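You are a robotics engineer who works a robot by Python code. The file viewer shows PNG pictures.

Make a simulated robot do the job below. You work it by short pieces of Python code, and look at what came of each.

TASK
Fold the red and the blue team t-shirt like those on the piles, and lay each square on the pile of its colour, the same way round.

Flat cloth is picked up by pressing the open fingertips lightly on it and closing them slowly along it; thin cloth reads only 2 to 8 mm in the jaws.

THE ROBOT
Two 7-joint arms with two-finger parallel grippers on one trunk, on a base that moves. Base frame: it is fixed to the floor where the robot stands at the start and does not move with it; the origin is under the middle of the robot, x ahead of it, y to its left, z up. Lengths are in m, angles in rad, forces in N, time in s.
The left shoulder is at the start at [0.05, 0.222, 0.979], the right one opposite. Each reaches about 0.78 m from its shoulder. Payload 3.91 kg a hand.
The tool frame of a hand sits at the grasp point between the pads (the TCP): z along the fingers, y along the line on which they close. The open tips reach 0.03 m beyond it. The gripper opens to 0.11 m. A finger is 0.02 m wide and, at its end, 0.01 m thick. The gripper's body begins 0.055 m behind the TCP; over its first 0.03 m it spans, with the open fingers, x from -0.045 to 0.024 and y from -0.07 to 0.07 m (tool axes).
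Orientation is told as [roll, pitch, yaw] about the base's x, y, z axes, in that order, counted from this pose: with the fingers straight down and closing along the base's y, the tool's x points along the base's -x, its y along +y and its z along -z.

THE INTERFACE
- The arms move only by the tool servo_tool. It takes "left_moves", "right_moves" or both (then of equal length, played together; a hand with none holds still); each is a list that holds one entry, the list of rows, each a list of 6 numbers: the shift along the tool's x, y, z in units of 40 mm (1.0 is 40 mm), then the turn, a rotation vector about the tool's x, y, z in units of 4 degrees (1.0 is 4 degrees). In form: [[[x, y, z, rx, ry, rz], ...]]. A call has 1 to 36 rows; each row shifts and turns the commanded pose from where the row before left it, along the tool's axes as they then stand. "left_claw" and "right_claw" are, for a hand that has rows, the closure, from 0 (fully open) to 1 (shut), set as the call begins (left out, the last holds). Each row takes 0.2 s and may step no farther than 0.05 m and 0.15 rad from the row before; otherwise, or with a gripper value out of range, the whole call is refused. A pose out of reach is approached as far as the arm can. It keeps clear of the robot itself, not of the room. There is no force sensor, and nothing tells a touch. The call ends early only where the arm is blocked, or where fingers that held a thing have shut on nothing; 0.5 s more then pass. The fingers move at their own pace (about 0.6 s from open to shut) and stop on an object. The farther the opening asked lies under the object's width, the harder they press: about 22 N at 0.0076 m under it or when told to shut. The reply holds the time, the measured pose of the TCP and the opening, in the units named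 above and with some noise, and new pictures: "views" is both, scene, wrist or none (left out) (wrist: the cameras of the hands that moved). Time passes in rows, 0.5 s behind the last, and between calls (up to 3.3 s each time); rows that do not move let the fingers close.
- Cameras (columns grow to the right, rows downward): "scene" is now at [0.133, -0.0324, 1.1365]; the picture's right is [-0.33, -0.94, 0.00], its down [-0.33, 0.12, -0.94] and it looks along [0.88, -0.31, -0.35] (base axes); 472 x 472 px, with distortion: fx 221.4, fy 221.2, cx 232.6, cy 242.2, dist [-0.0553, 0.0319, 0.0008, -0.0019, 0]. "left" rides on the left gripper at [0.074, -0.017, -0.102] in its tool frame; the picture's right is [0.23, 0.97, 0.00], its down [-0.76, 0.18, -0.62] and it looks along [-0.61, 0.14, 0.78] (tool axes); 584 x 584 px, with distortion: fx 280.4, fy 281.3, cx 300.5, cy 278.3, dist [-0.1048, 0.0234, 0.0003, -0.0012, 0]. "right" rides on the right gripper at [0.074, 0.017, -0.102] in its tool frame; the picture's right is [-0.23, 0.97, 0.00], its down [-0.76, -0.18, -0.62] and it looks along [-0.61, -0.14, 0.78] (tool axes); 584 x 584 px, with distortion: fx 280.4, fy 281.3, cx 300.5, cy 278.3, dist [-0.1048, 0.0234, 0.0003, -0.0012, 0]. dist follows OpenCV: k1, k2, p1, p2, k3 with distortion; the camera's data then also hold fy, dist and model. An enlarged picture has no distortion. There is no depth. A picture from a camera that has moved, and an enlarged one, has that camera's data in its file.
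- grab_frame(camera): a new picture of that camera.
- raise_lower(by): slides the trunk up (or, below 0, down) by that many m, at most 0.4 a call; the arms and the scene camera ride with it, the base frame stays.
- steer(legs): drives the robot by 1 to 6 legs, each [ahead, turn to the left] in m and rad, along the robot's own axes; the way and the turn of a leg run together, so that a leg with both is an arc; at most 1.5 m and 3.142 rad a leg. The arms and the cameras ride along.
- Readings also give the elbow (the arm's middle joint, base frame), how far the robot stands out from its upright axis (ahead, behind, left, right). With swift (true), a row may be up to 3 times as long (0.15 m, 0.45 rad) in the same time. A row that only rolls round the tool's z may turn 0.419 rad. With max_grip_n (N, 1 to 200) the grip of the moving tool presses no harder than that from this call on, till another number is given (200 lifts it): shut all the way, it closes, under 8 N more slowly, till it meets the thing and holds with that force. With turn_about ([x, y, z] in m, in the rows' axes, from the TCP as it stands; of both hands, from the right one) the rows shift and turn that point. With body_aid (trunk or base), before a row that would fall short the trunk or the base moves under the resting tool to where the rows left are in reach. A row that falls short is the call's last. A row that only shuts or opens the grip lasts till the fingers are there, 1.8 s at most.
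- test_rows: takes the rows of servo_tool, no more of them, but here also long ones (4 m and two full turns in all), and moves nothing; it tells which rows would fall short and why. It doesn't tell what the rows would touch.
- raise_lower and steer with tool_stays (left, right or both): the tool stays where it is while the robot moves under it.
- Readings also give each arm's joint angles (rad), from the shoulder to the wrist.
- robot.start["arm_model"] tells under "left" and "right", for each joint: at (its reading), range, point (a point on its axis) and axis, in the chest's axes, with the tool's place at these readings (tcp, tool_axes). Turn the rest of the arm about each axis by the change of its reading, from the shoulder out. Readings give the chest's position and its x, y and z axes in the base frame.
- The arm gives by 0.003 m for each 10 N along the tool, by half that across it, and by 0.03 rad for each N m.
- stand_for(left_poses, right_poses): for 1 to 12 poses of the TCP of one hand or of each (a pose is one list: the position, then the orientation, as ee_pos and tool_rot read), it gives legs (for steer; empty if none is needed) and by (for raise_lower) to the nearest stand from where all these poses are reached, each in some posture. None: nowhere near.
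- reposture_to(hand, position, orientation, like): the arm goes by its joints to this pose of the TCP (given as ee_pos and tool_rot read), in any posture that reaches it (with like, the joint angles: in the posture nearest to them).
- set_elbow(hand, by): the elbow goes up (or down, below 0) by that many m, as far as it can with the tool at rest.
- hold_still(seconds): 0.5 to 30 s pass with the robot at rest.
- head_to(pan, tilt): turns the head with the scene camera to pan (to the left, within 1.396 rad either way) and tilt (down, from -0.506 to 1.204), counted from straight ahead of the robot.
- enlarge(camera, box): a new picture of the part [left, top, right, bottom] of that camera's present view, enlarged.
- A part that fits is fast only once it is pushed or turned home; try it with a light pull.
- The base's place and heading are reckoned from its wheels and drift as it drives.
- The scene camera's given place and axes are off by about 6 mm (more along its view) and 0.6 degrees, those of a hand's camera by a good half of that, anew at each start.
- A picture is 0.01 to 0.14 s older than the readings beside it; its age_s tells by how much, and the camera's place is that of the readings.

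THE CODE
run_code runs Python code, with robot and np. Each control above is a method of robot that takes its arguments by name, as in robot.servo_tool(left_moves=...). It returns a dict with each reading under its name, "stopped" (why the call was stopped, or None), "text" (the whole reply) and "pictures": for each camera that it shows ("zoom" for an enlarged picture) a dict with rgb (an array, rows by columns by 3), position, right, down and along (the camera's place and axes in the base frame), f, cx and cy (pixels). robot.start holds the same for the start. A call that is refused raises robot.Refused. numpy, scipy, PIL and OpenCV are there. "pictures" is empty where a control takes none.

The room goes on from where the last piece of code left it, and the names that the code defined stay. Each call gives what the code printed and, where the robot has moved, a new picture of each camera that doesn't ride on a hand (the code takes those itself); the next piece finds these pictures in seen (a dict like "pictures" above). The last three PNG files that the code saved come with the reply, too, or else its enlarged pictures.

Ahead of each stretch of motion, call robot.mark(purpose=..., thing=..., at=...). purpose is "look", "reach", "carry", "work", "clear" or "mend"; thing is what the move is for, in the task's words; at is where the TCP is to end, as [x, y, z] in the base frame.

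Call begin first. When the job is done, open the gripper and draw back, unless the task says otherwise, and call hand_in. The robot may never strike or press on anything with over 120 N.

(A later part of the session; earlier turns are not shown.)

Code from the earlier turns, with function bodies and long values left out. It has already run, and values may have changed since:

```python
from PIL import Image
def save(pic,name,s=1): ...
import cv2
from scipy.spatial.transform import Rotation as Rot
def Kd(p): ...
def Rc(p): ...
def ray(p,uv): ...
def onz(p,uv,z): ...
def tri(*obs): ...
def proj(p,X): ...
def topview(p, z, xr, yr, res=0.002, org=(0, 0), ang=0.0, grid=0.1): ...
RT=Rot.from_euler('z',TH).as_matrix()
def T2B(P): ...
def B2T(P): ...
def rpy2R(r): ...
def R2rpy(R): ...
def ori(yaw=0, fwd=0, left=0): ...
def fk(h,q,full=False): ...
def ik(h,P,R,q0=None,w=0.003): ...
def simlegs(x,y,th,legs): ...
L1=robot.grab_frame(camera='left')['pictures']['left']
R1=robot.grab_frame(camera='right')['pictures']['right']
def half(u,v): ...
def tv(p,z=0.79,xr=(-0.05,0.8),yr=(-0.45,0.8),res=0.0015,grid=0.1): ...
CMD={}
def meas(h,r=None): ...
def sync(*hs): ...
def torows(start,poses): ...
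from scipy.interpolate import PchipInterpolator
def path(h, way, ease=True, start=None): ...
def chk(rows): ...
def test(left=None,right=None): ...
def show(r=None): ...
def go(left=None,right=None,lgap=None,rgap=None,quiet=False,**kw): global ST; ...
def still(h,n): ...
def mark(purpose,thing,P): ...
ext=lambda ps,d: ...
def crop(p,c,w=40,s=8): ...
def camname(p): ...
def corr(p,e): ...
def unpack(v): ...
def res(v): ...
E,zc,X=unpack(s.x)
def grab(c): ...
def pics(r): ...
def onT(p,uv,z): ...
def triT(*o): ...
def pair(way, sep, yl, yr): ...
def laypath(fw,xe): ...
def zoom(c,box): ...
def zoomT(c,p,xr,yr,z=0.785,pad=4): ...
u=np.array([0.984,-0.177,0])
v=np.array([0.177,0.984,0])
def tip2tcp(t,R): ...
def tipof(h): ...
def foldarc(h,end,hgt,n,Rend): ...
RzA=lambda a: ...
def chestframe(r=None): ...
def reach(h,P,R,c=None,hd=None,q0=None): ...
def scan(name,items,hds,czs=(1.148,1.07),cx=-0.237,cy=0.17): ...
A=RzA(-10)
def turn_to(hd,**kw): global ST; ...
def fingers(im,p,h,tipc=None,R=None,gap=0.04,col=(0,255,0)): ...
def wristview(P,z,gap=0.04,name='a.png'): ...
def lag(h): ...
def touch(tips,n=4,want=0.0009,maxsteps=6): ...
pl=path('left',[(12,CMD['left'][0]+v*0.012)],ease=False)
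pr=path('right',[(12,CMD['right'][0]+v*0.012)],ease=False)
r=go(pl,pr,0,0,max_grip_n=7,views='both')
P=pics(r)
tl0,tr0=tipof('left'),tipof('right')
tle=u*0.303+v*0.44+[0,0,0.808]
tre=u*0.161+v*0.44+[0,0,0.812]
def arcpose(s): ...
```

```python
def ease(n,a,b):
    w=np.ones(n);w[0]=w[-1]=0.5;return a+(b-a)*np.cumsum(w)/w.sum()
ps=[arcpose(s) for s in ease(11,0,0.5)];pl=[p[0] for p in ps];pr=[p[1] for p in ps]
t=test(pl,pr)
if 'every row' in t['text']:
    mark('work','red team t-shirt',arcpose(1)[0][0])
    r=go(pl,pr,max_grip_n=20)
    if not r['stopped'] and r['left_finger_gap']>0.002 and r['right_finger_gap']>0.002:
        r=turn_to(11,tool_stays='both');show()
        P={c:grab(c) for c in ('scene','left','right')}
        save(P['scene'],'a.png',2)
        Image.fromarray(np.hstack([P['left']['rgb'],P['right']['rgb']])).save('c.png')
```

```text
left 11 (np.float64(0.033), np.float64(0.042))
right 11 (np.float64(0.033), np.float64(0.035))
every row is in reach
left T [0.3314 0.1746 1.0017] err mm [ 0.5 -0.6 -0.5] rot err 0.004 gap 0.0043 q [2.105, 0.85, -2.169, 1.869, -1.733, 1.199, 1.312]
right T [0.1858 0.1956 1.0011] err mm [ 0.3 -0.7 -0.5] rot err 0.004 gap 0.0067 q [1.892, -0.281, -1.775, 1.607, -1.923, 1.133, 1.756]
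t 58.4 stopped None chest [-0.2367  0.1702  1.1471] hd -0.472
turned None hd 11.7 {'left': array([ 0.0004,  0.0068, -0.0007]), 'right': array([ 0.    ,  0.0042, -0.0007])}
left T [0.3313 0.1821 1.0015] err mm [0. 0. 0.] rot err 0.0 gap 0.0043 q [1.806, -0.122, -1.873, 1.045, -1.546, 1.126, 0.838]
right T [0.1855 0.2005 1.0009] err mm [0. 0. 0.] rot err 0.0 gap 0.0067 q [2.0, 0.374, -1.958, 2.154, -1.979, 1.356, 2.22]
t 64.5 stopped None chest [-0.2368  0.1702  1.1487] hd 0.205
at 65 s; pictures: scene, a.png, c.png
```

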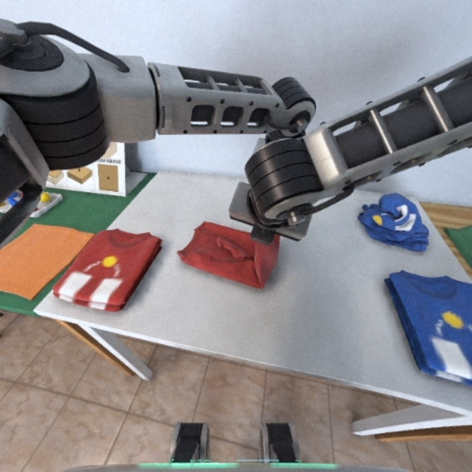

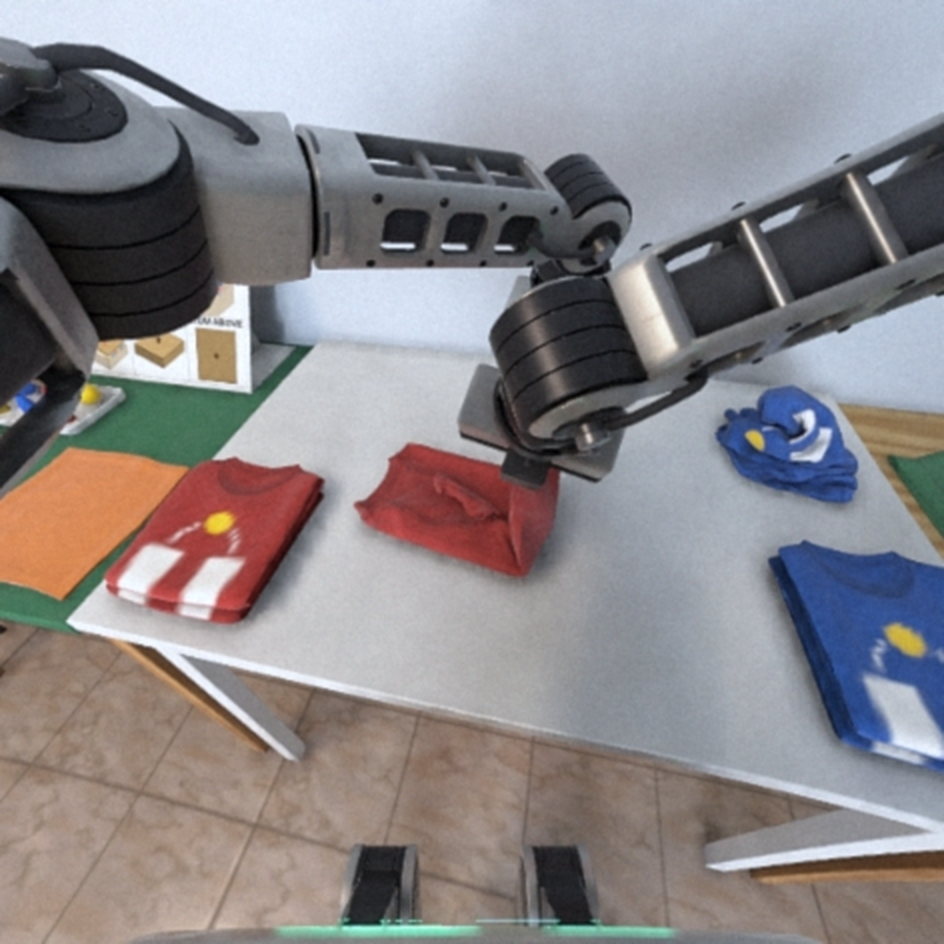

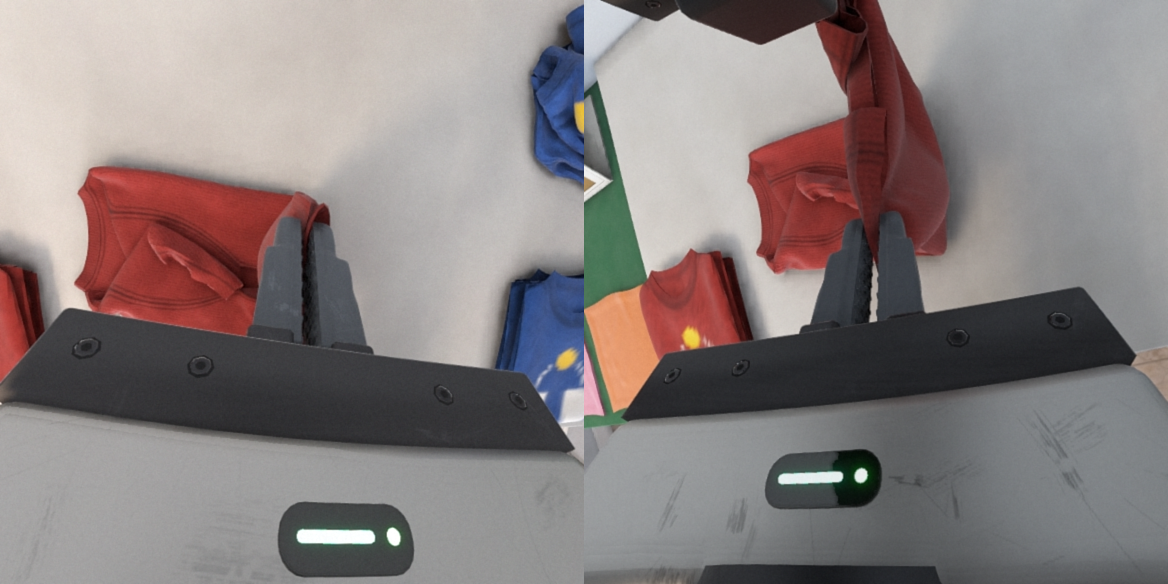

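```python
Z=zoomT('scene',P['scene'],(0.15,0.43),(0.15,0.48))
Image.fromarray(np.hstack([tv(Z,0.79,(0.14,0.44),(0.15,0.5),0.0007,0.05),tv(P['left'],0.79,(0.14,0.44),(0.15,0.5),0.0007,0.05)])).save('a.png')
for n,o in [('neckfar',[(P['left'],(78,191)),(P['right'],(747-584,179)),(P['scene'],half(389,458))]),('necknear',[(P['left'],(75,284)),(P['right'],(755-584,249)),(P['scene'],half(354,504))]),('farcorner',[(P['left'],(91,168)),(P['right'],(750-584,153)),(P['scene'],half(408,444))]),('reddot',[(P['right'],(692-584,337)),(P['scene'],half(219,523))])]:
    X,e=triT(*o);print(n,X,e,X@u,X@v)
```

```text
neckfar [0.3719 0.4281 0.7835] [0.0018, 0.0022, 0.0005] 0.2901531990468406 0.48709875268042435
necknear [0.2636 0.4426 0.7898] [0.0033, 0.0056, 0.0029] 0.18107973365924007 0.48220793684799707
farcorner [0.3964 0.4014 0.797 ] [0.0017, 0.0026, 0.001] 0.3189865959499532 0.4651108906121945
reddot [0.1734 0.5989 0.8104] [0.0011, 0.0011] 0.06464305491416622 0.6200354219973407
at 65 s; pictures: a.png
```

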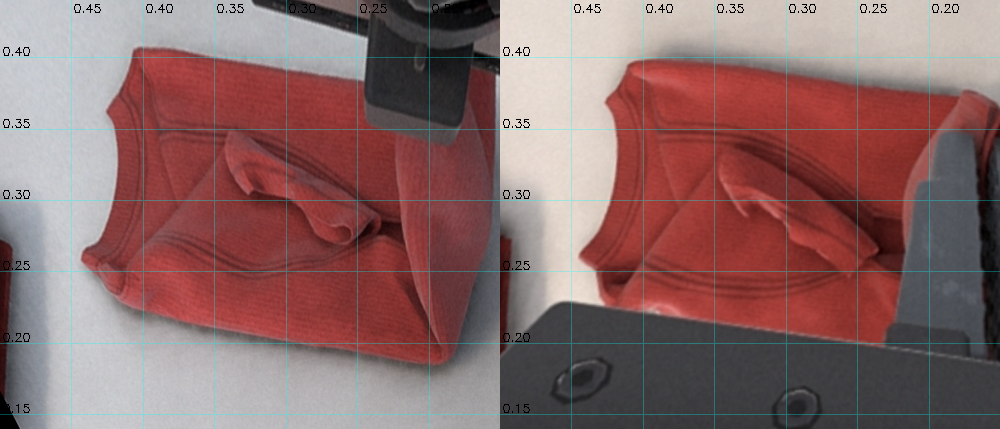

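```python
tle=u*0.301+v*0.437+[0,0,0.809];tre=u*0.159+v*0.437+[0,0,0.816]
ps=[arcpose(s) for s in ease(12,0.51,1.0)];pl=[p[0] for p in ps];pr=[p[1] for p in ps]
t=test(pl,pr)
if 'every row' in t['text']:
    r=go(pl,pr,views='both');P=pics(r)
    Z=zoomT('scene',P['scene'],(0.15,0.43),(0.15,0.48));save(Z,'a.png',2)
    Image.fromarray(np.hstack([P['left']['rgb'],P['right']['rgb']])).save('c.png')
```

```text
left 12 (np.float64(0.029), np.float64(0.009))
right 12 (np.float64(0.029), np.float64(0.011))
every row is in reach
left T [0.3609 0.3792 0.8362] err mm [-0.2  0.3  0. ] rot err 0.005 gap 0.0043 q [1.475, 0.253, -1.951, 0.998, -1.641, 0.78, 0.483]
right T [0.216  0.4003 0.8396] err mm [-0.1  0.2 -0.5] rot err 0.004 gap 0.0067 q [1.44, -0.307, -2.002, 1.122, -2.192, 1.232, 2.073]
t 67.7 stopped None chest [-0.237   0.1702  1.1498] hd 0.205
at 68 s; pictures: scene, a.png, c.png
```

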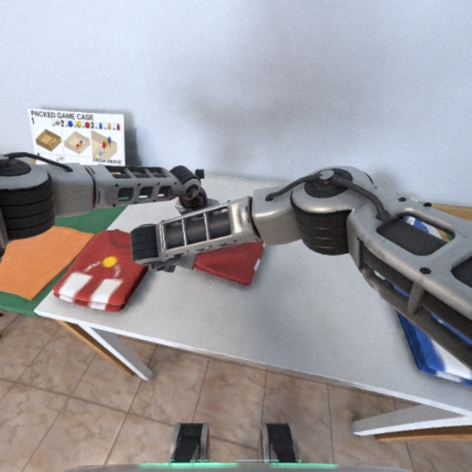

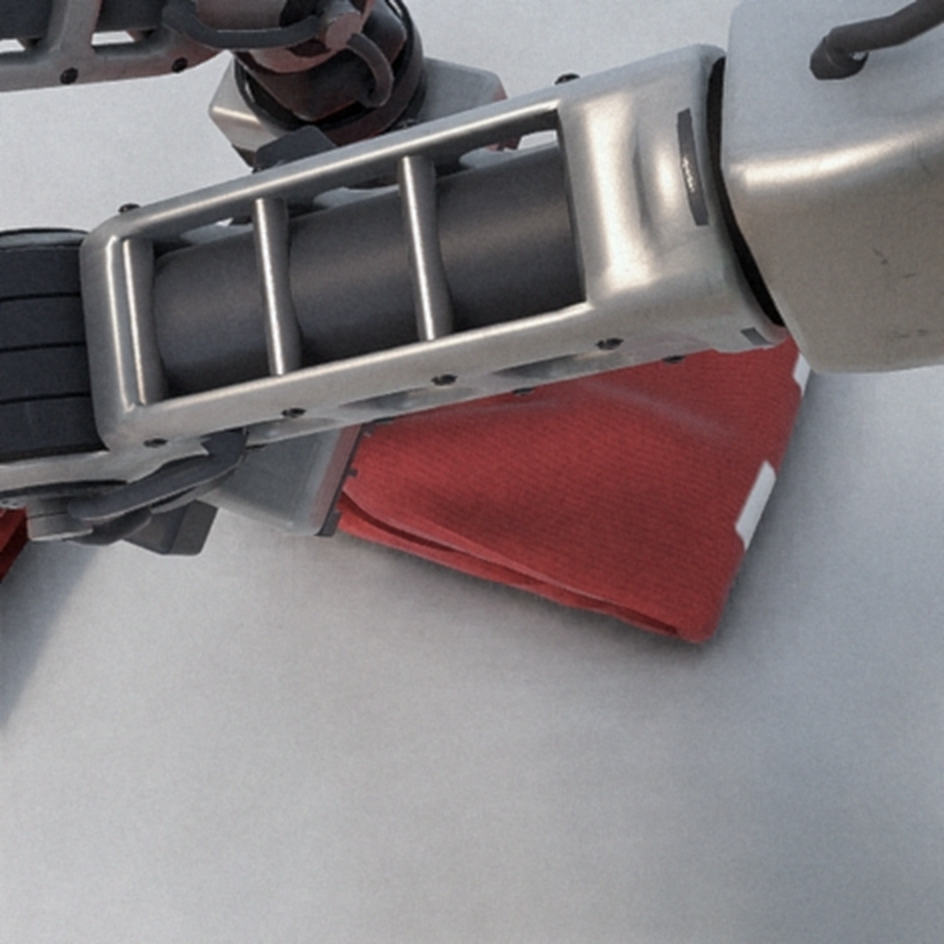

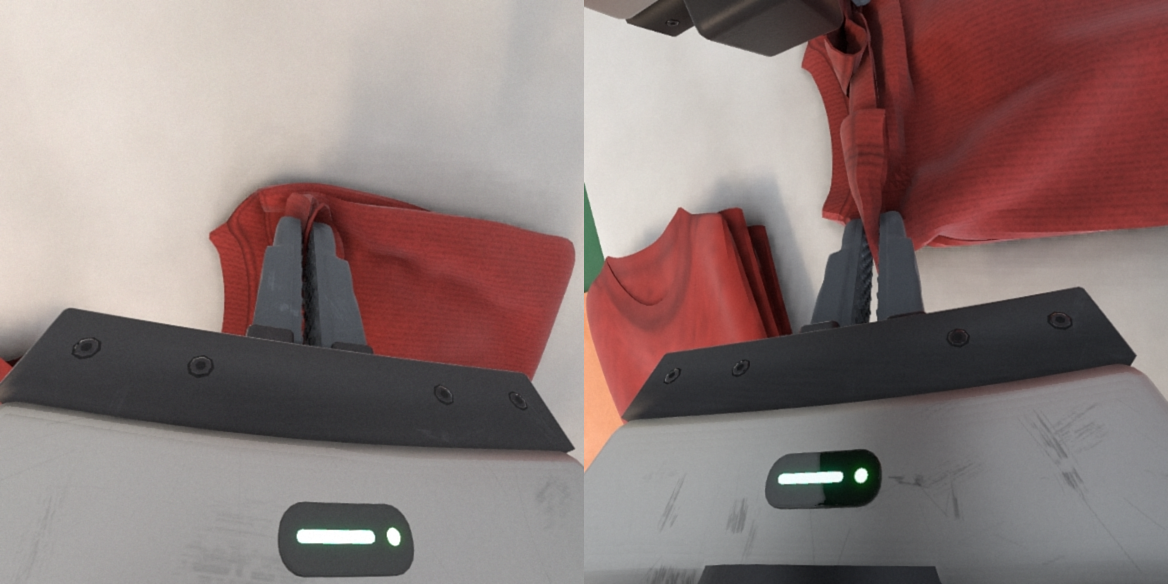

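```python
print(onT(Z,half(705,640),0.787),onT(Z,half(808,350),0.795),onT(P['left'],(574,245),0.795))
tl,tr=tipof('left'),tipof('right');RL,RR=CMD['left'][1],CMD['right'][1];RR2=A@ori(-180,35,20)
RRm=A@ori(-180,35,14)
mark('clear','red team t-shirt',tl+v*0.05+[0,0,0.07])
pl=path('left',[(2,tip2tcp(tl+v*0.014+[0,0,0.002],RL)),(2,tip2tcp(tl+v*0.048+[0,0,0.012],RL)),(2,tip2tcp(tl+v*0.05+[0,0,0.06],RL))],ease=False)
pr=path('right',[(2,tip2tcp(tr+v*0.014+[0,0,0.002],RRm),RRm),(2,tip2tcp(tr+v*0.046+[0,0,0.016],RR2),RR2),(2,tip2tcp(tr+v*0.046+[0,0,0.06],RR2),RR2)],ease=False)
RL4=A@ori(180,22,5);RR4=A@ori(-180,33,5)
t4l=u*0.305+v*0.255+[0,0,0.86];t4r=u*0.165+v*0.255+[0,0,0.86]
pl+=path('left',[(7,tip2tcp(t4l,RL4),RL4)],start=pl[-1]);pr+=path('right',[(7,tip2tcp(t4r,RR4),RR4)],start=pr[-1])
t=test(pl,pr)
if 'every row' in t['text']:
    r=go(pl[:6],pr[:6],0.04,0.04,quiet=True)
    mark('reach','red team t-shirt',t4l-[0,0,0.045])
    r=go(pl[6:],pr[6:],0.05,0.05,views='both');P=pics(r)
    Z=zoomT('scene',P['scene'],(0.15,0.43),(0.15,0.48));save(Z,'a.png',2)
    wristview(P,0.788,0.05,'c.png')
    Image.fromarray(np.hstack([tv(P['left'],0.795,(0.14,0.44),(0.15,0.5),0.0007,0.05),tv(P['right'],0.795,(0.14,0.44),(0.15,0.5),0.0007,0.05)])).save('b.png')
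```

```text
[0.1923 0.2195 0.787 ] [0.348  0.1971 0.795 ] [0.3729 0.1816 0.795 ]
left 13 (np.float64(0.039), np.float64(0.017))
right 13 (np.float64(0.037), np.float64(0.052))
every row is in reach
left T [0.3338 0.1963 0.8873] err mm [-0.  -0.  -0.4] rot err 0.004 gap 0.0502 q [1.585, -0.178, -1.988, 0.927, -1.66, 1.026, 0.836]
right T [0.1902 0.2215 0.8849] err mm [-0.8 -0.6 -0.2] rot err 0.004 gap 0.0499 q [1.658, 0.229, -2.035, 1.941, -2.206, 1.384, 2.264]
t 71.5 stopped None chest [-0.2369  0.1702  1.1525] hd 0.205
at 71 s; pictures: scene, a.png, c.png, b.png
```

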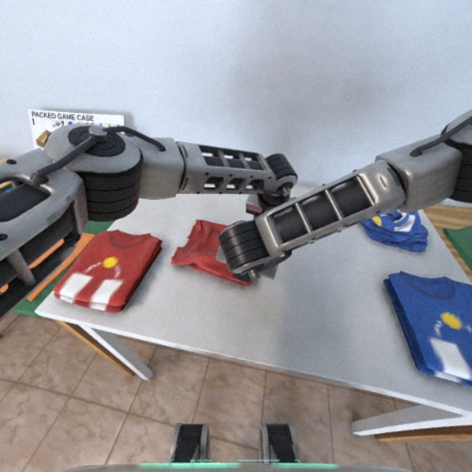

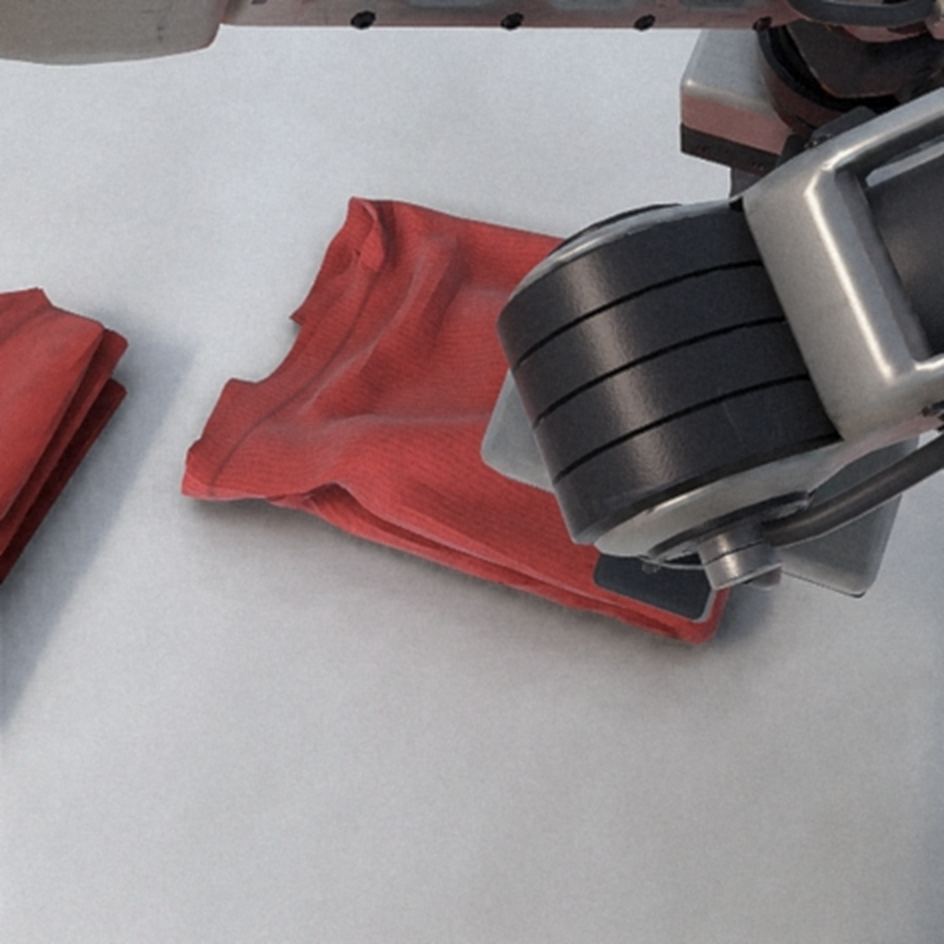

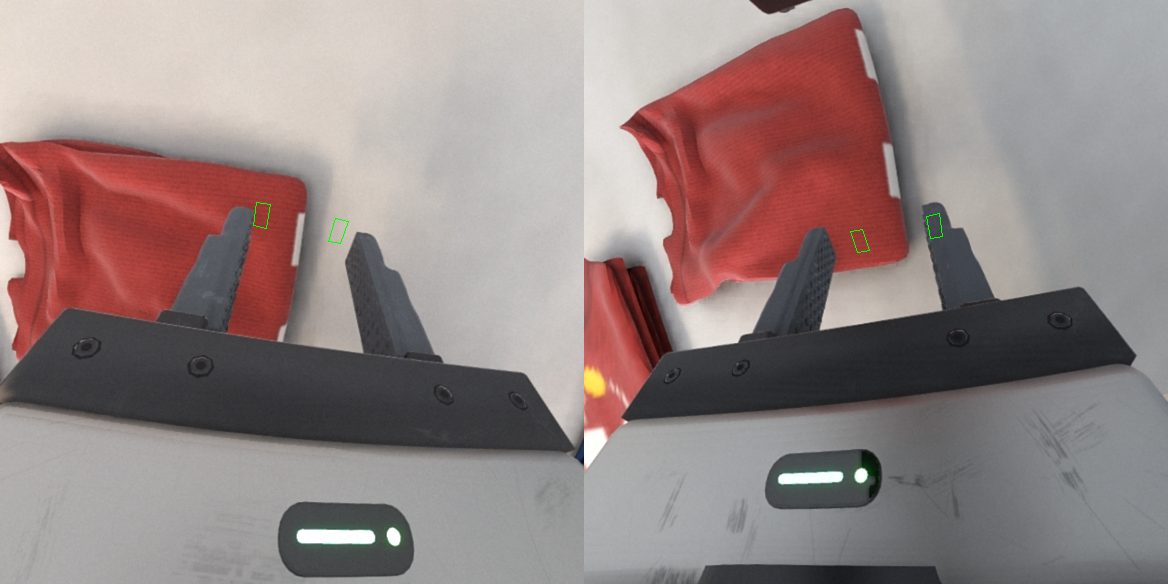

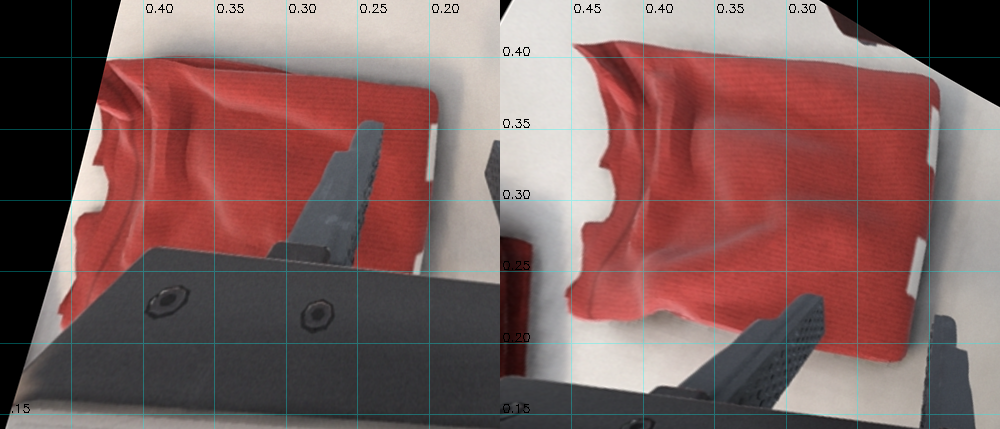

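```python
RL4=A@ori(180,22,8);RR4=A@ori(-180,33,8)
t4l=u*0.315+v*0.276+[0,0,0.7885];t4r=u*0.171+v*0.270+[0,0,0.7905]
r=go(path('left',[(2,tip2tcp(t4l+[0,0,0.035],RL4),RL4),(3,tip2tcp(t4l,RL4))]),path('right',[(2,tip2tcp(t4r+[0,0,0.035],RR4),RR4),(3,tip2tcp(t4r,RR4))]))
for i in range(4):
    d={h:lag(h) for h in CMD};print({h:(round(tipof(h)[2],4),round(d[h]*1000,1)) for h in CMD})
    if min(d.values())>=0.0008:break
    mv={h:[(CMD[h][0]-[0,0,(0.002 if d[h]<0.0004 else 0.001) if d[h]<0.0008 else 0],CMD[h][1])] for h in CMD}
    r=go(mv['left'],mv['right'],quiet=True)
P={c:grab(c) for c in ('left','right')}
Image.fromarray(np.hstack([P['left']['rgb'],P['right']['rgb']])).save('a.png')
```

```text
left T [0.347  0.2137 0.8167] err mm [-0.1 -0.1  0.7] rot err 0.007 gap 0.0502 q [1.419, -0.251, -2.056, 0.693, -1.71, 0.944, 0.749]
right T [0.1995 0.2345 0.8162] err mm [0.2 0.1 0.8] rot err 0.006 gap 0.0499 q [1.517, 0.175, -2.126, 1.796, -2.377, 1.269, 2.32]
t 72.9 stopped None chest [-0.2371  0.1701  1.1494] hd 0.205
{'left': (np.float64(0.7885), np.float64(0.7)), 'right': (np.float64(0.7905), np.float64(0.8))}
{'left': (np.float64(0.7875), np.float64(0.7)), 'right': (np.float64(0.7905), np.float64(0.7))}
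{'left': (np.float64(0.7865), np.float64(1.5)), 'right': (np.float64(0.7895), np.float64(0.7))}
{'left': (np.float64(0.7865), np.float64(1.5)), 'right': (np.float64(0.7885), np.float64(1.1))}
at 75 s; pictures: scene, a.png
```

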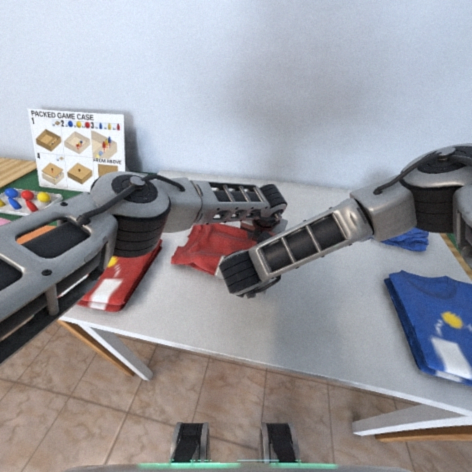

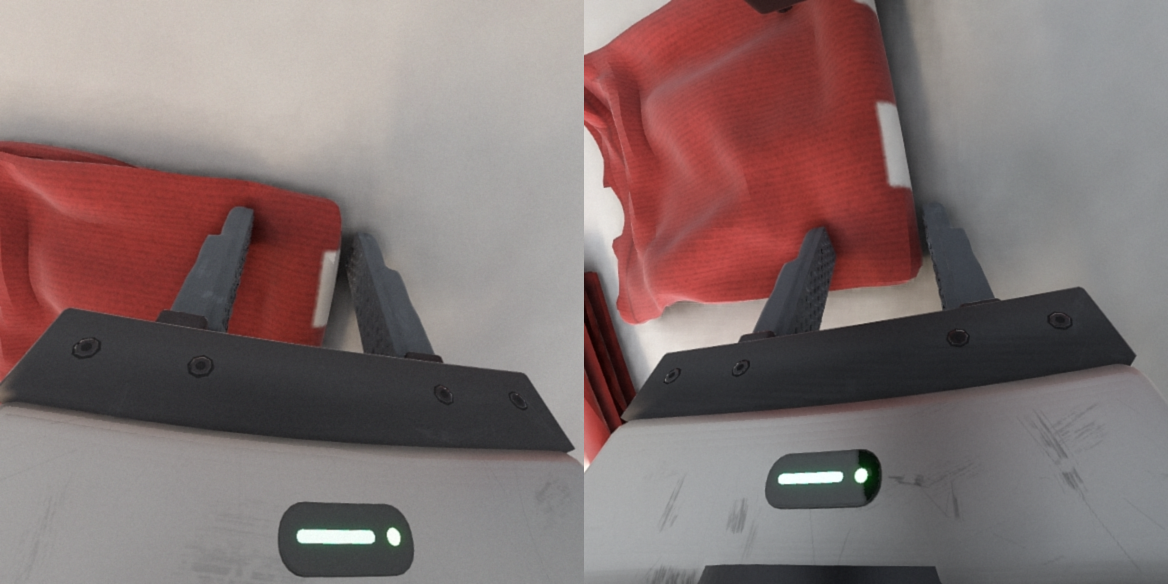

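```python
mark('reach','red team t-shirt',CMD['left'][0])
r=go(still('left',13),still('right',13),0,0,max_grip_n=7,views='both');P=pics(r)
Image.fromarray(np.hstack([P['left']['rgb'],P['right']['rgb']])).save('c.png')
```

```text
left T [0.3474 0.2147 0.8169] err mm [0.4 1.  2.9] rot err 0.007 gap 0.0158 q [1.412, -0.262, -2.051, 0.665, -1.703, 0.958, 0.731]
right T [0.1995 0.2347 0.8162] err mm [0.2 0.3 2.8] rot err 0.006 gap 0.0163 q [1.511, 0.178, -2.119, 1.794, -2.379, 1.269, 2.314]
t 80.9 stopped None chest [-0.2378  0.1701  1.1494] hd 0.205
at 81 s; pictures: scene, c.png
```

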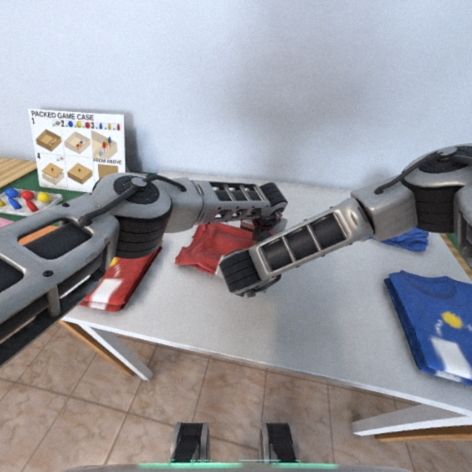

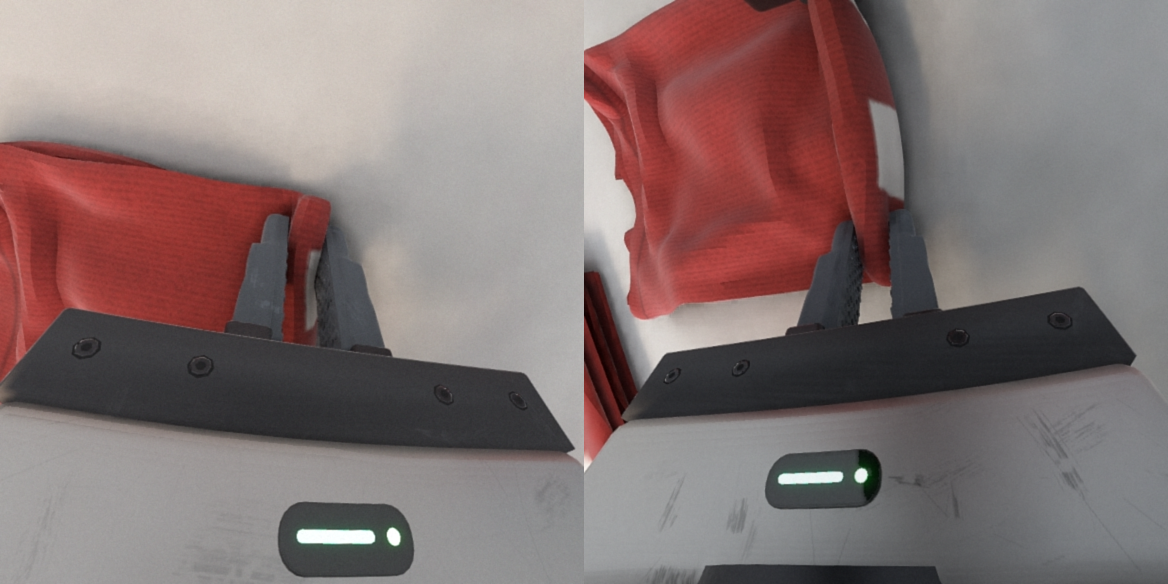

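```python
L1c,R1c=corr(L1,E['left']),corr(R1,E['right'])
Zp=zoom('scene',[40,210,170,320])
Image.fromarray(np.hstack([tv(L1c,0.816,(0.0,0.36),(0.44,0.74),0.0006,0.05),tv(Zp,0.816,(0.0,0.36),(0.44,0.74),0.0006,0.05)])).save('a.png')
def hold_pair():
    tl,tr=tipof('left'),tipof('right');m=(tl+tr)/2;d=tl-tr;d[2]=0
    return dict(m=m,off={'left':tl-m,'right':tr-m},R={h:CMD[h][1] for h in CMD},ax=d/np.linalg.norm(d))
def pp(G,h,mid,ang,pitch):
    R=RzA(ang)@Rot.from_rotvec(G['ax']*np.radians(pitch)).as_matrix()@G['R'][h]
    return tip2tcp(np.array(mid,float)+RzA(ang)@G['off'][h],R),R
def pairpath(G,way,cur,ease_=True):
    # way: (rows, mid, ang, pitch); cur=(mid,ang,pitch)
    ts=np.r_[0,np.cumsum([w[0] for w in way])].astype(float);n=int(ts[-1])
    V=np.array([np.r_[cur[0],cur[1],cur[2]]]+[np.r_[w[1],w[2],w[3]] for w in way]);f=PchipInterpolator(ts,V)
    t=np.minimum(ease(n,0,ts[-1]) if ease_ else np.arange(1,n+1),ts[-1])
    return [[pp(G,h,f(x)[:3],f(x)[3],f(x)[4]) for x in t] for h in ('left','right')]
G=hold_pair();print(G['m'],G['ax'],G['off'])
a0=np.degrees(np.arctan2(G['ax'][1],G['ax'][0]));print(a0)
for pit in (-35,-45):scan('far %d'%pit,[(h,*pp(G,h,[0.285,0.595,1.05],90-a0,pit)) for h in CMD],(30,35,40,45),(1.149,))
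for pit in (-10,-25):scan('near %d'%pit,[(h,*pp(G,h,[0.09,0.595,0.84],90-a0,pit)) for h in CMD],(30,35,40,45),(1.149,))
for pit in (-10,-25):scan('out %d'%pit,[(h,*pp(G,h,[0.02,0.595,0.85],90-a0,pit)) for h in CMD],(30,35,40,45),(1.149,))
```

```text
[0.2874 0.2256 0.7875] [ 0.9907 -0.1359  0.    ] {'left': array([ 0.0714, -0.0098, -0.001 ]), 'right': array([-0.0714,  0.0098,  0.001 ])}
-7.811261540702457
far -35
   1.149  | 30: lok(0.28,0.95) rok(0.17,1.28) | 35: lok(0.11,0.75) rok(0.30,1.39) | 40: lok(-0.10,0.47) rok(0.43,1.50) | 45: l-0.007 rok(0.56,1.61)
far -45
   1.149  | 30: lok(0.43,1.18) rok(0.14,1.38) | 35: lok(0.27,1.03) rok(0.27,1.49) | 40: lok(0.10,0.86) rok(0.40,1.59) | 45: lok(-0.09,0.64) rok(0.53,1.69)
near -10
   1.149  | 30: lok(0.64,1.55) rok(0.06,1.53) | 35: lok(0.50,1.45) rok(0.18,1.62) | 40: lok(0.35,1.33) rok(0.30,1.71) | 45: lok(0.21,1.21) rok(0.41,1.80)
near -25
   1.149  | 30: lok(0.85,1.76) rok(-0.02,1.60) | 35: lok(0.71,1.67) rok(0.08,1.68) | 40: lok(0.58,1.57) rok(0.19,1.76) | 45: lok(0.44,1.47) rok(0.29,1.84)
out -10
   1.149  | 30: lok(0.89,1.85) rok(-0.02,1.65) | 35: lok(0.75,1.76) rok(0.08,1.73) | 40: lok(0.61,1.67) rok(0.18,1.81) | 45: lok(0.47,1.57) rok(0.28,1.88)
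out -25
   1.149  | 30: lok(1.09,2.02) rok(-0.15,1.68) | 35: lok(0.95,1.94) rok(-0.06,1.75) | 40: lok(0.81,1.86) rok(0.03,1.82) | 45: lok(0.68,1.77) rok(0.12,1.89)
at 81 s; pictures: a.png
```

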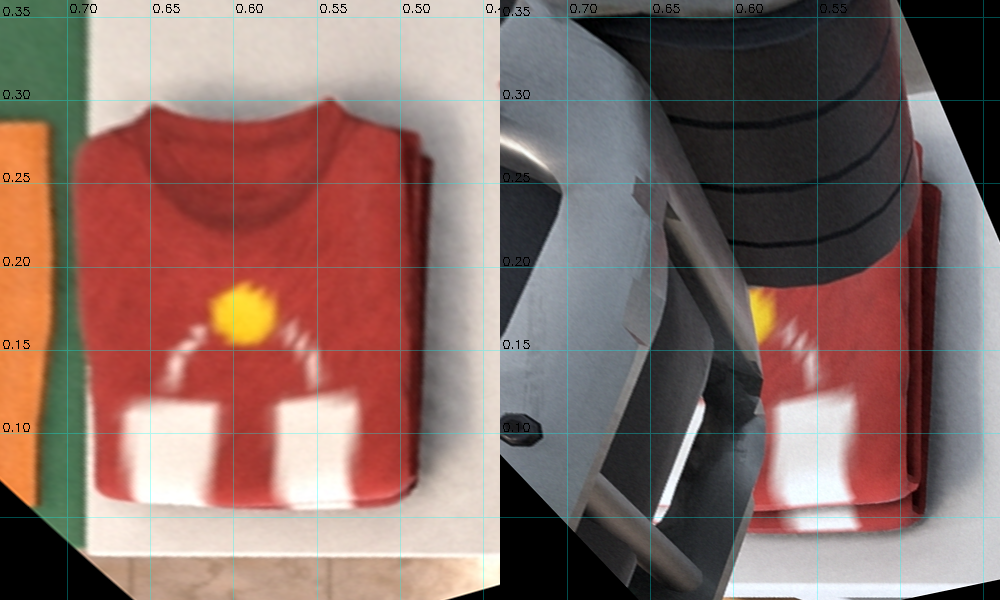

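```python
mark('carry','red team t-shirt',[0.09,0.665,0.86])
m0=G['m']
pl,pr=pairpath(G,[(4,m0+v*0.025+[0,0,0.09],0,0),(5,m0+v*0.11+[0,0,0.23],5,-8),(13,[0.403,0.383,1.075],77.5,-40)],(m0,0,0))
t=test(pl,pr)
if 'every row' in t['text']:
    r=go(pl,pr,max_grip_n=22)
    if not r['stopped']:
        r=turn_to(32);show()
        P={c:grab(c) for c in ('scene','left','right')}
        save(P['scene'],'a.png',2)
        Image.fromarray(np.hstack([P['left']['rgb'],P['right']['rgb']])).save('c.png')
```

```text
left 22 (np.float64(0.043), np.float64(0.164))
right 22 (np.float64(0.042), np.float64(0.164))
every row is in reach
Traceback (most recent call last):
  File "code40", line 6, in <module>
    r=go(pl,pr,max_grip_n=22)
  File "code9", line 46, in go
    r=robot.servo_tool(**kw);ST=r
Refused: row 20 steps farther than a row can; nothing moved
at 81 s; pictures: scene
```

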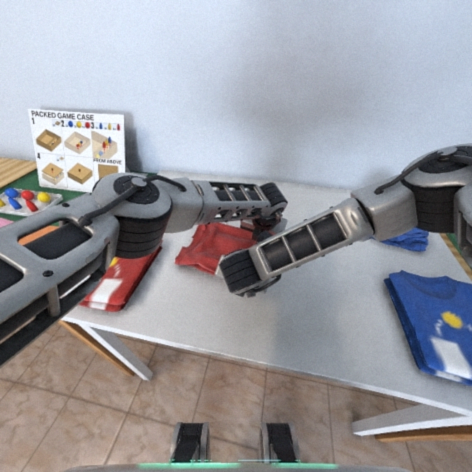

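```python
pl,pr=pairpath(G,[(4,m0+v*0.025+[0,0,0.09],0,0),(5,m0+v*0.11+[0,0,0.23],5,-8),(7,[0.365,0.365,1.072],45,-26),(8,[0.403,0.383,1.075],77.5,-40)],(m0,0,0))
t=test(pl,pr)
if 'every row' in t['text']:
    r=go(pl,pr,max_grip_n=22)
    if not r['stopped']:
        r=turn_to(32);show()
        P={c:grab(c) for c in ('scene','left','right')}
        save(P['scene'],'a.png',2)
        Image.fromarray(np.hstack([P['left']['rgb'],P['right']['rgb']])).save('c.png')
```

```text
left 24 (np.float64(0.042), np.float64(0.138))
right 24 (np.float64(0.04), np.float64(0.138))
every row is in reach
left T [0.41   0.4456 1.0969] err mm [-0.1  0.5 -0.5] rot err 0.003 gap 0.0084 q [1.929, 0.264, -1.957, 0.956, -1.611, 1.058, 1.871]
right T [0.3603 0.3043 1.0976] err mm [ 0.6 -0.4  0.4] rot err 0.003 gap 0.0077 q [1.878, 0.248, -1.749, 1.354, -1.868, 0.998, 0.082]
t 86.4 stopped None chest [-0.2369  0.1702  1.149 ] hd 0.205
turned None hd 32.1 {'left': array([-0.1375,  0.2096,  0.0004]), 'right': array([-0.0851,  0.2002,  0.0002])}
left T [0.2726 0.6547 1.0978] err mm [0. 0. 0.] rot err 0.0 gap 0.0084 q [1.929, 0.26, -1.957, 0.956, -1.613, 1.059, 1.874]
right T [0.2746 0.5049 1.0974] err mm [0. 0. 0.] rot err 0.0 gap 0.0077 q [1.878, 0.25, -1.747, 1.358, -1.868, 1.0, 0.079]
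t 88.4 stopped None chest [-0.2367  0.1701  1.149 ] hd 0.561
at 89 s; pictures: scene, a.png, c.png
```

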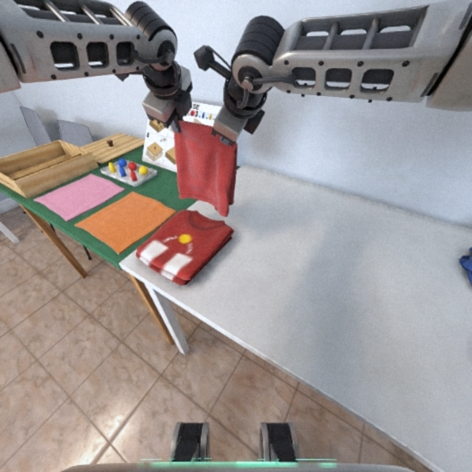

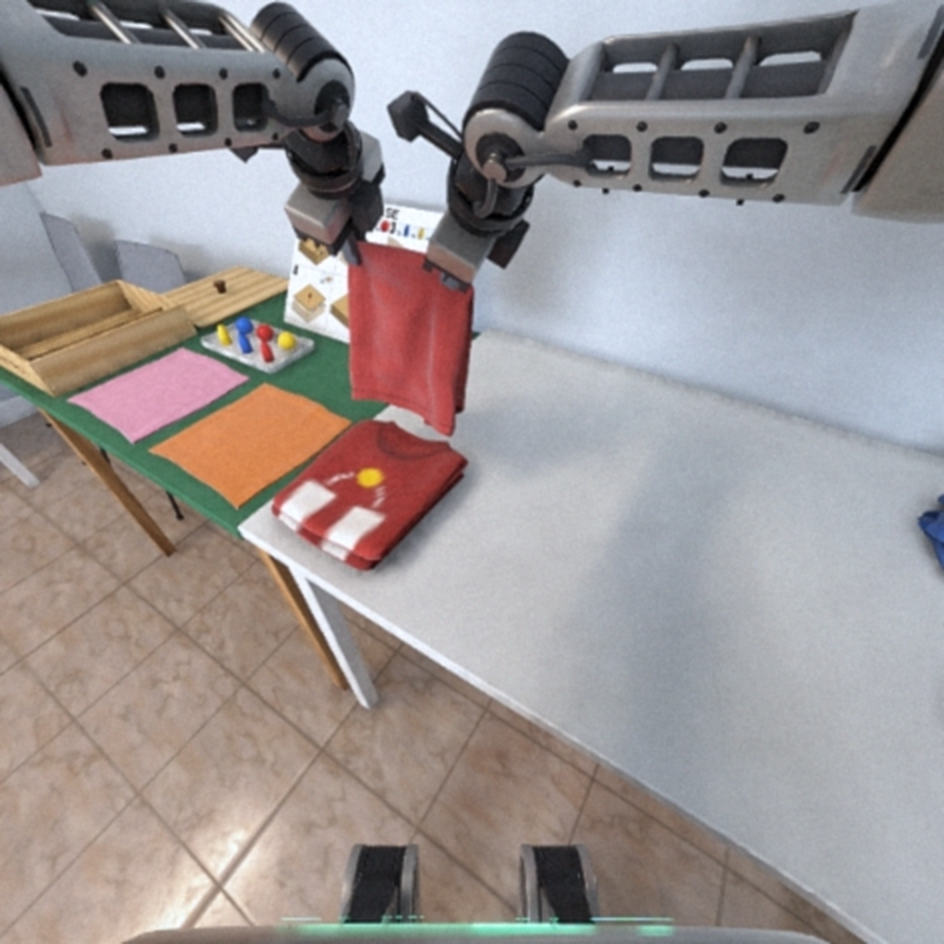

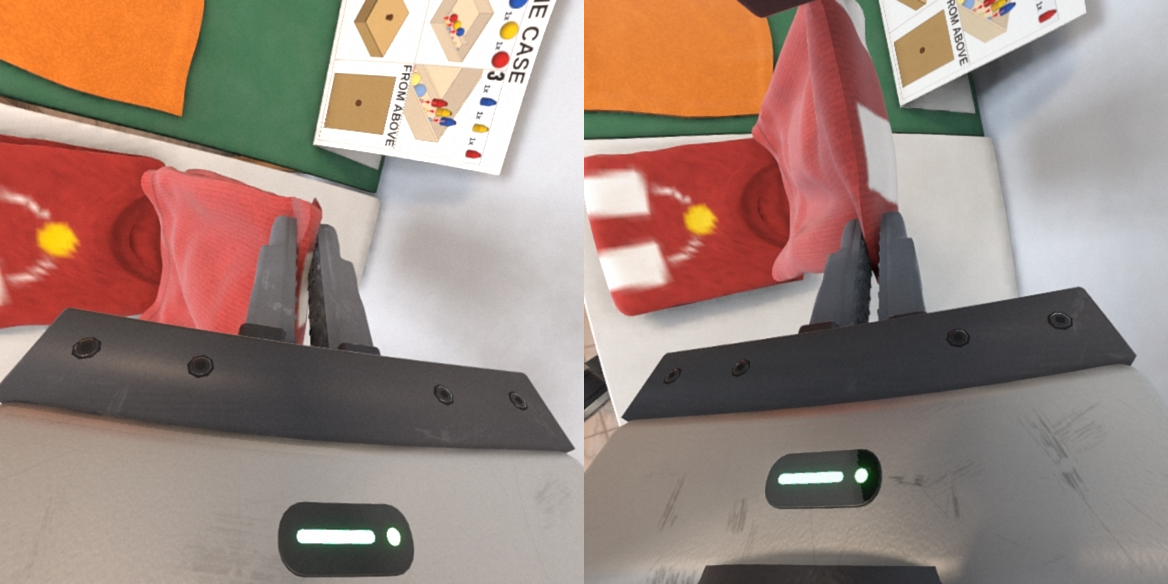

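```python
P={c:grab(c) for c in ('scene','left','right')}
Z=zoom('scene',[120,110,300,290]);save(Z,'a.png',2)
Image.fromarray(np.hstack([tv(P[c] if c!='scene' else Z,0.816,(0.0,0.36),(0.44,0.74),0.0008,0.05) for c in ('scene','left','right')])).save('b.png')
Image.fromarray(np.hstack([P['left']['rgb'],P['right']['rgb']])).save('c.png')
print(tipof('left'),tipof('right'))
print(triT((P['left'],(58,240)),(P['right'],(700-584,220)),(P['scene'],half(371,477))))
```

```text
[0.2874 0.6662 1.0744] [0.2879 0.5215 1.0762]
(array([0.1694, 0.5953, 0.8165]), [0.0019, 0.001, 0.0009])
at 90 s; pictures: a.png, b.png, c.png
```

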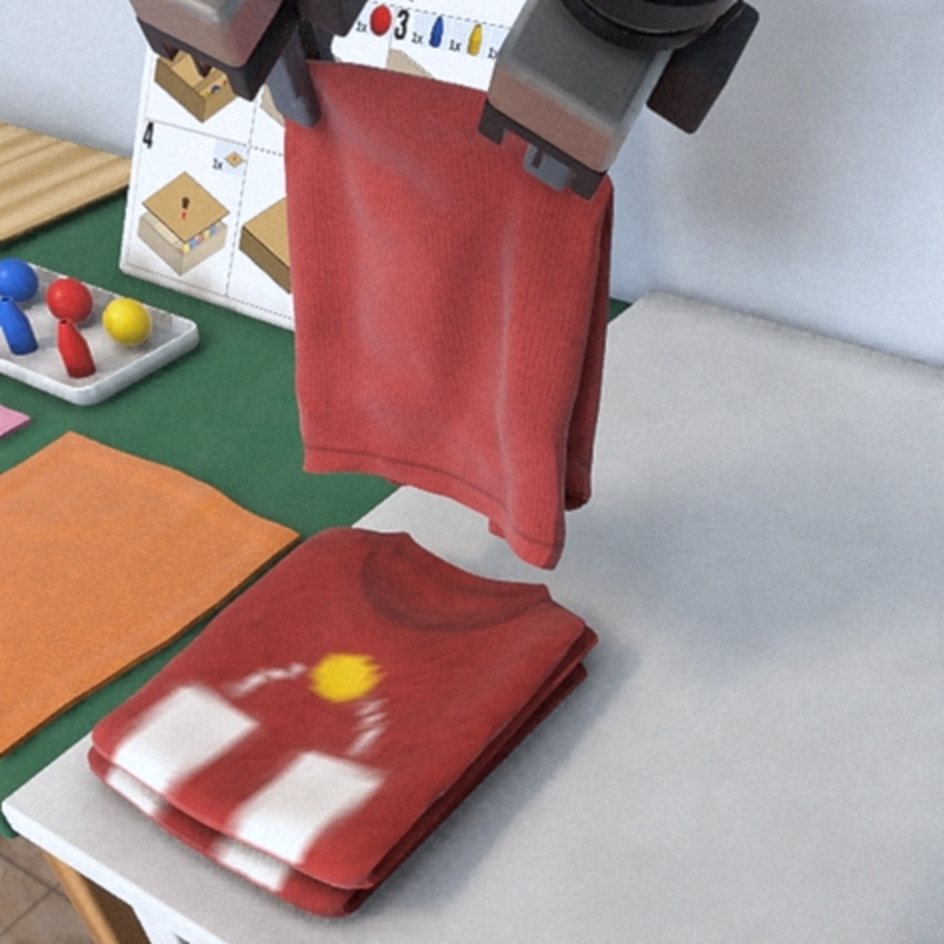

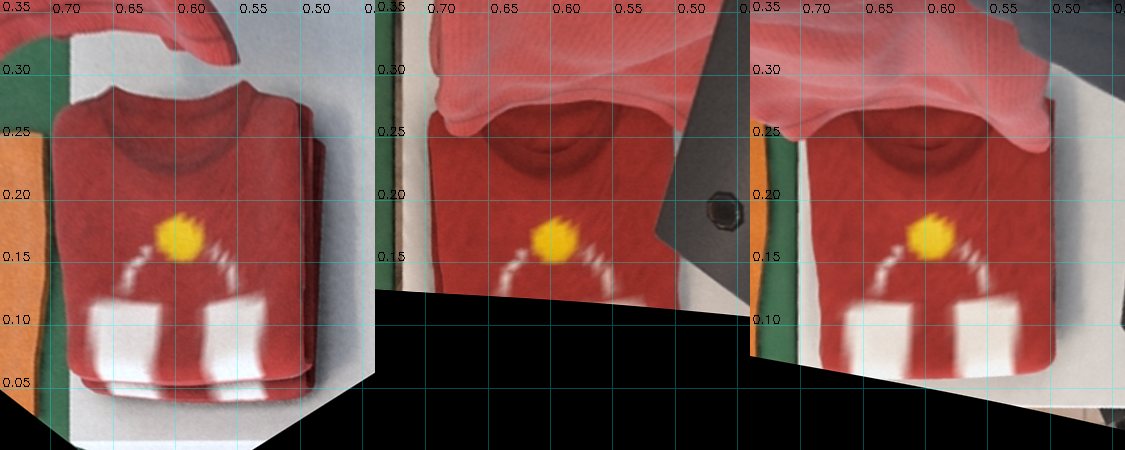

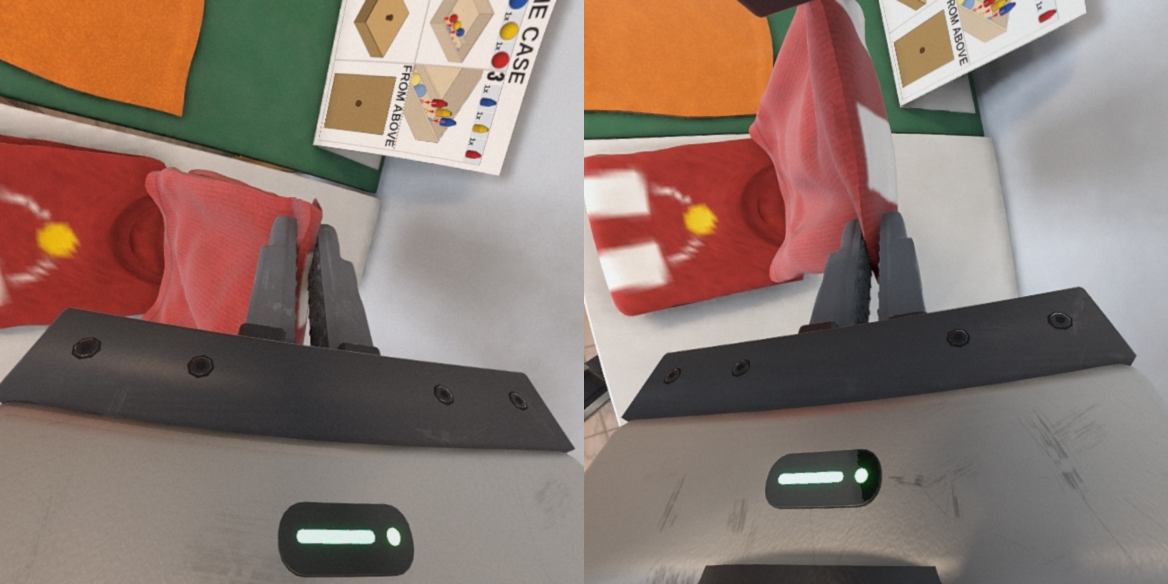

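```python
print('hem R',triT((Z,half(550,568)),(P['right'],(196,281))))
print('hem L',triT((Z,half(303,470)),(P['left'],(147,180)),(P['right'],(166,133))))
def onX(p,uv,x):
    o,d=ray(p,uv);o=B2T(o);d=RT.T@d;return o+d*(x-o[0])/d[0]
for x in (0.29,0.31):print(onX(Z,half(580,508),x),onX(Z,half(310,62),x-0.02),onX(Z,half(612,180),x-0.02))
save(zoom('right',[130,0,400,290]),'a.png');save(zoom('left',[120,120,380,380]),'b.png')
```

```text
hem R (array([0.2451, 0.5028, 0.883 ]), [0.0011, 0.0011])
hem L (array([0.2432, 0.6739, 0.8819]), [0.0032, 0.0006, 0.0037])
[0.29   0.514  0.8894] [0.27   0.6441 1.0996] [0.27   0.4829 1.0806]
[0.31   0.5271 0.8717] [0.29   0.6642 1.0913] [0.29   0.4951 1.0713]
at 90 s; pictures: a.png, b.png
```

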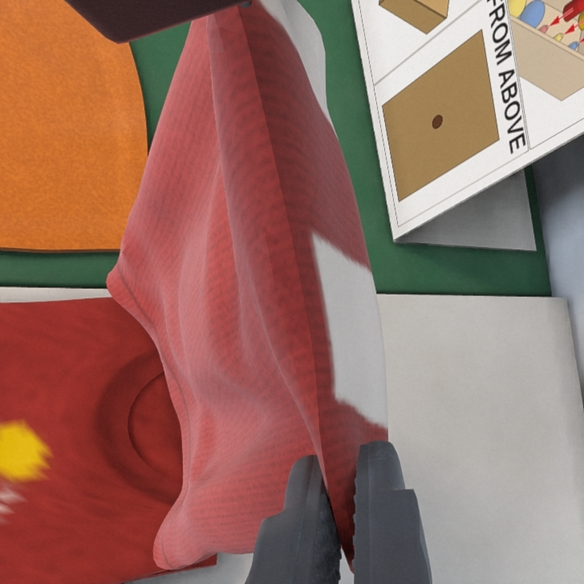

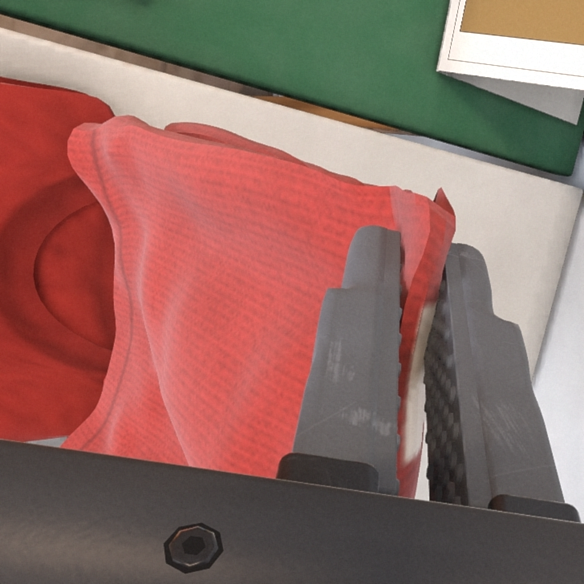

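```python
cur=((tipof('left')+tipof('right'))/2,97.9,-40)
print(cur,[np.round(pp(G,h,*cur)[0]-CMD[h][0],4) for h in CMD])
yc=0.594
pl,pr=pairpath(G,[(4,[0.34,yc,1.04],97.8,-50),(2,[0.335,yc,1.005],97.8,-50),(3,[0.27,yc,0.992],97.8,-47),(4,[0.19,yc,0.942],97.8,-45),(4,[0.122,yc,0.878],97.8,-45),(3,[0.092,yc,0.846],97.8,-45)],cur)
t=test(pl,pr)
if 'every row' in t['text']:
    r=go(pl,pr,views='both');P=pics(r)
    Z=zoom('scene',[110,170,270,330]);save(Z,'a.png',2)
    Image.fromarray(np.hstack([tv(P[c] if c!='scene' else Z,0.835,(0.0,0.36),(0.44,0.74),0.0008,0.05) for c in ('scene','left','right')])).save('b.png')
    Image.fromarray(np.hstack([P['left']['rgb'],P['right']['rgb']])).save('c.png')
```

```text
(array([0.2876, 0.5938, 1.0753]), 97.9, -40) [array([ 0.0001, -0.0002, -0.0001]), array([-0.0003,  0.0004,  0.0001])]
left 20 (np.float64(0.027), np.float64(0.065))
right 20 (np.float64(0.027), np.float64(0.065))
every row is in reach
left T [0.0751 0.6543 0.8671] err mm [-0.1 -0.4  0.1] rot err 0.006 gap 0.0082 q [1.564, 0.925, -2.058, 1.906, -2.604, 0.892, 2.644]
right T [0.077  0.5052 0.8671] err mm [ 0.3 -0.3  0.2] rot err 0.004 gap 0.0077 q [1.475, -0.08, -2.007, 1.653, -2.613, 1.267, 0.908]
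t 94.3 stopped None chest [-0.2368  0.1701  1.1489] hd 0.562
at 94 s; pictures: scene, a.png, b.png, c.png
```

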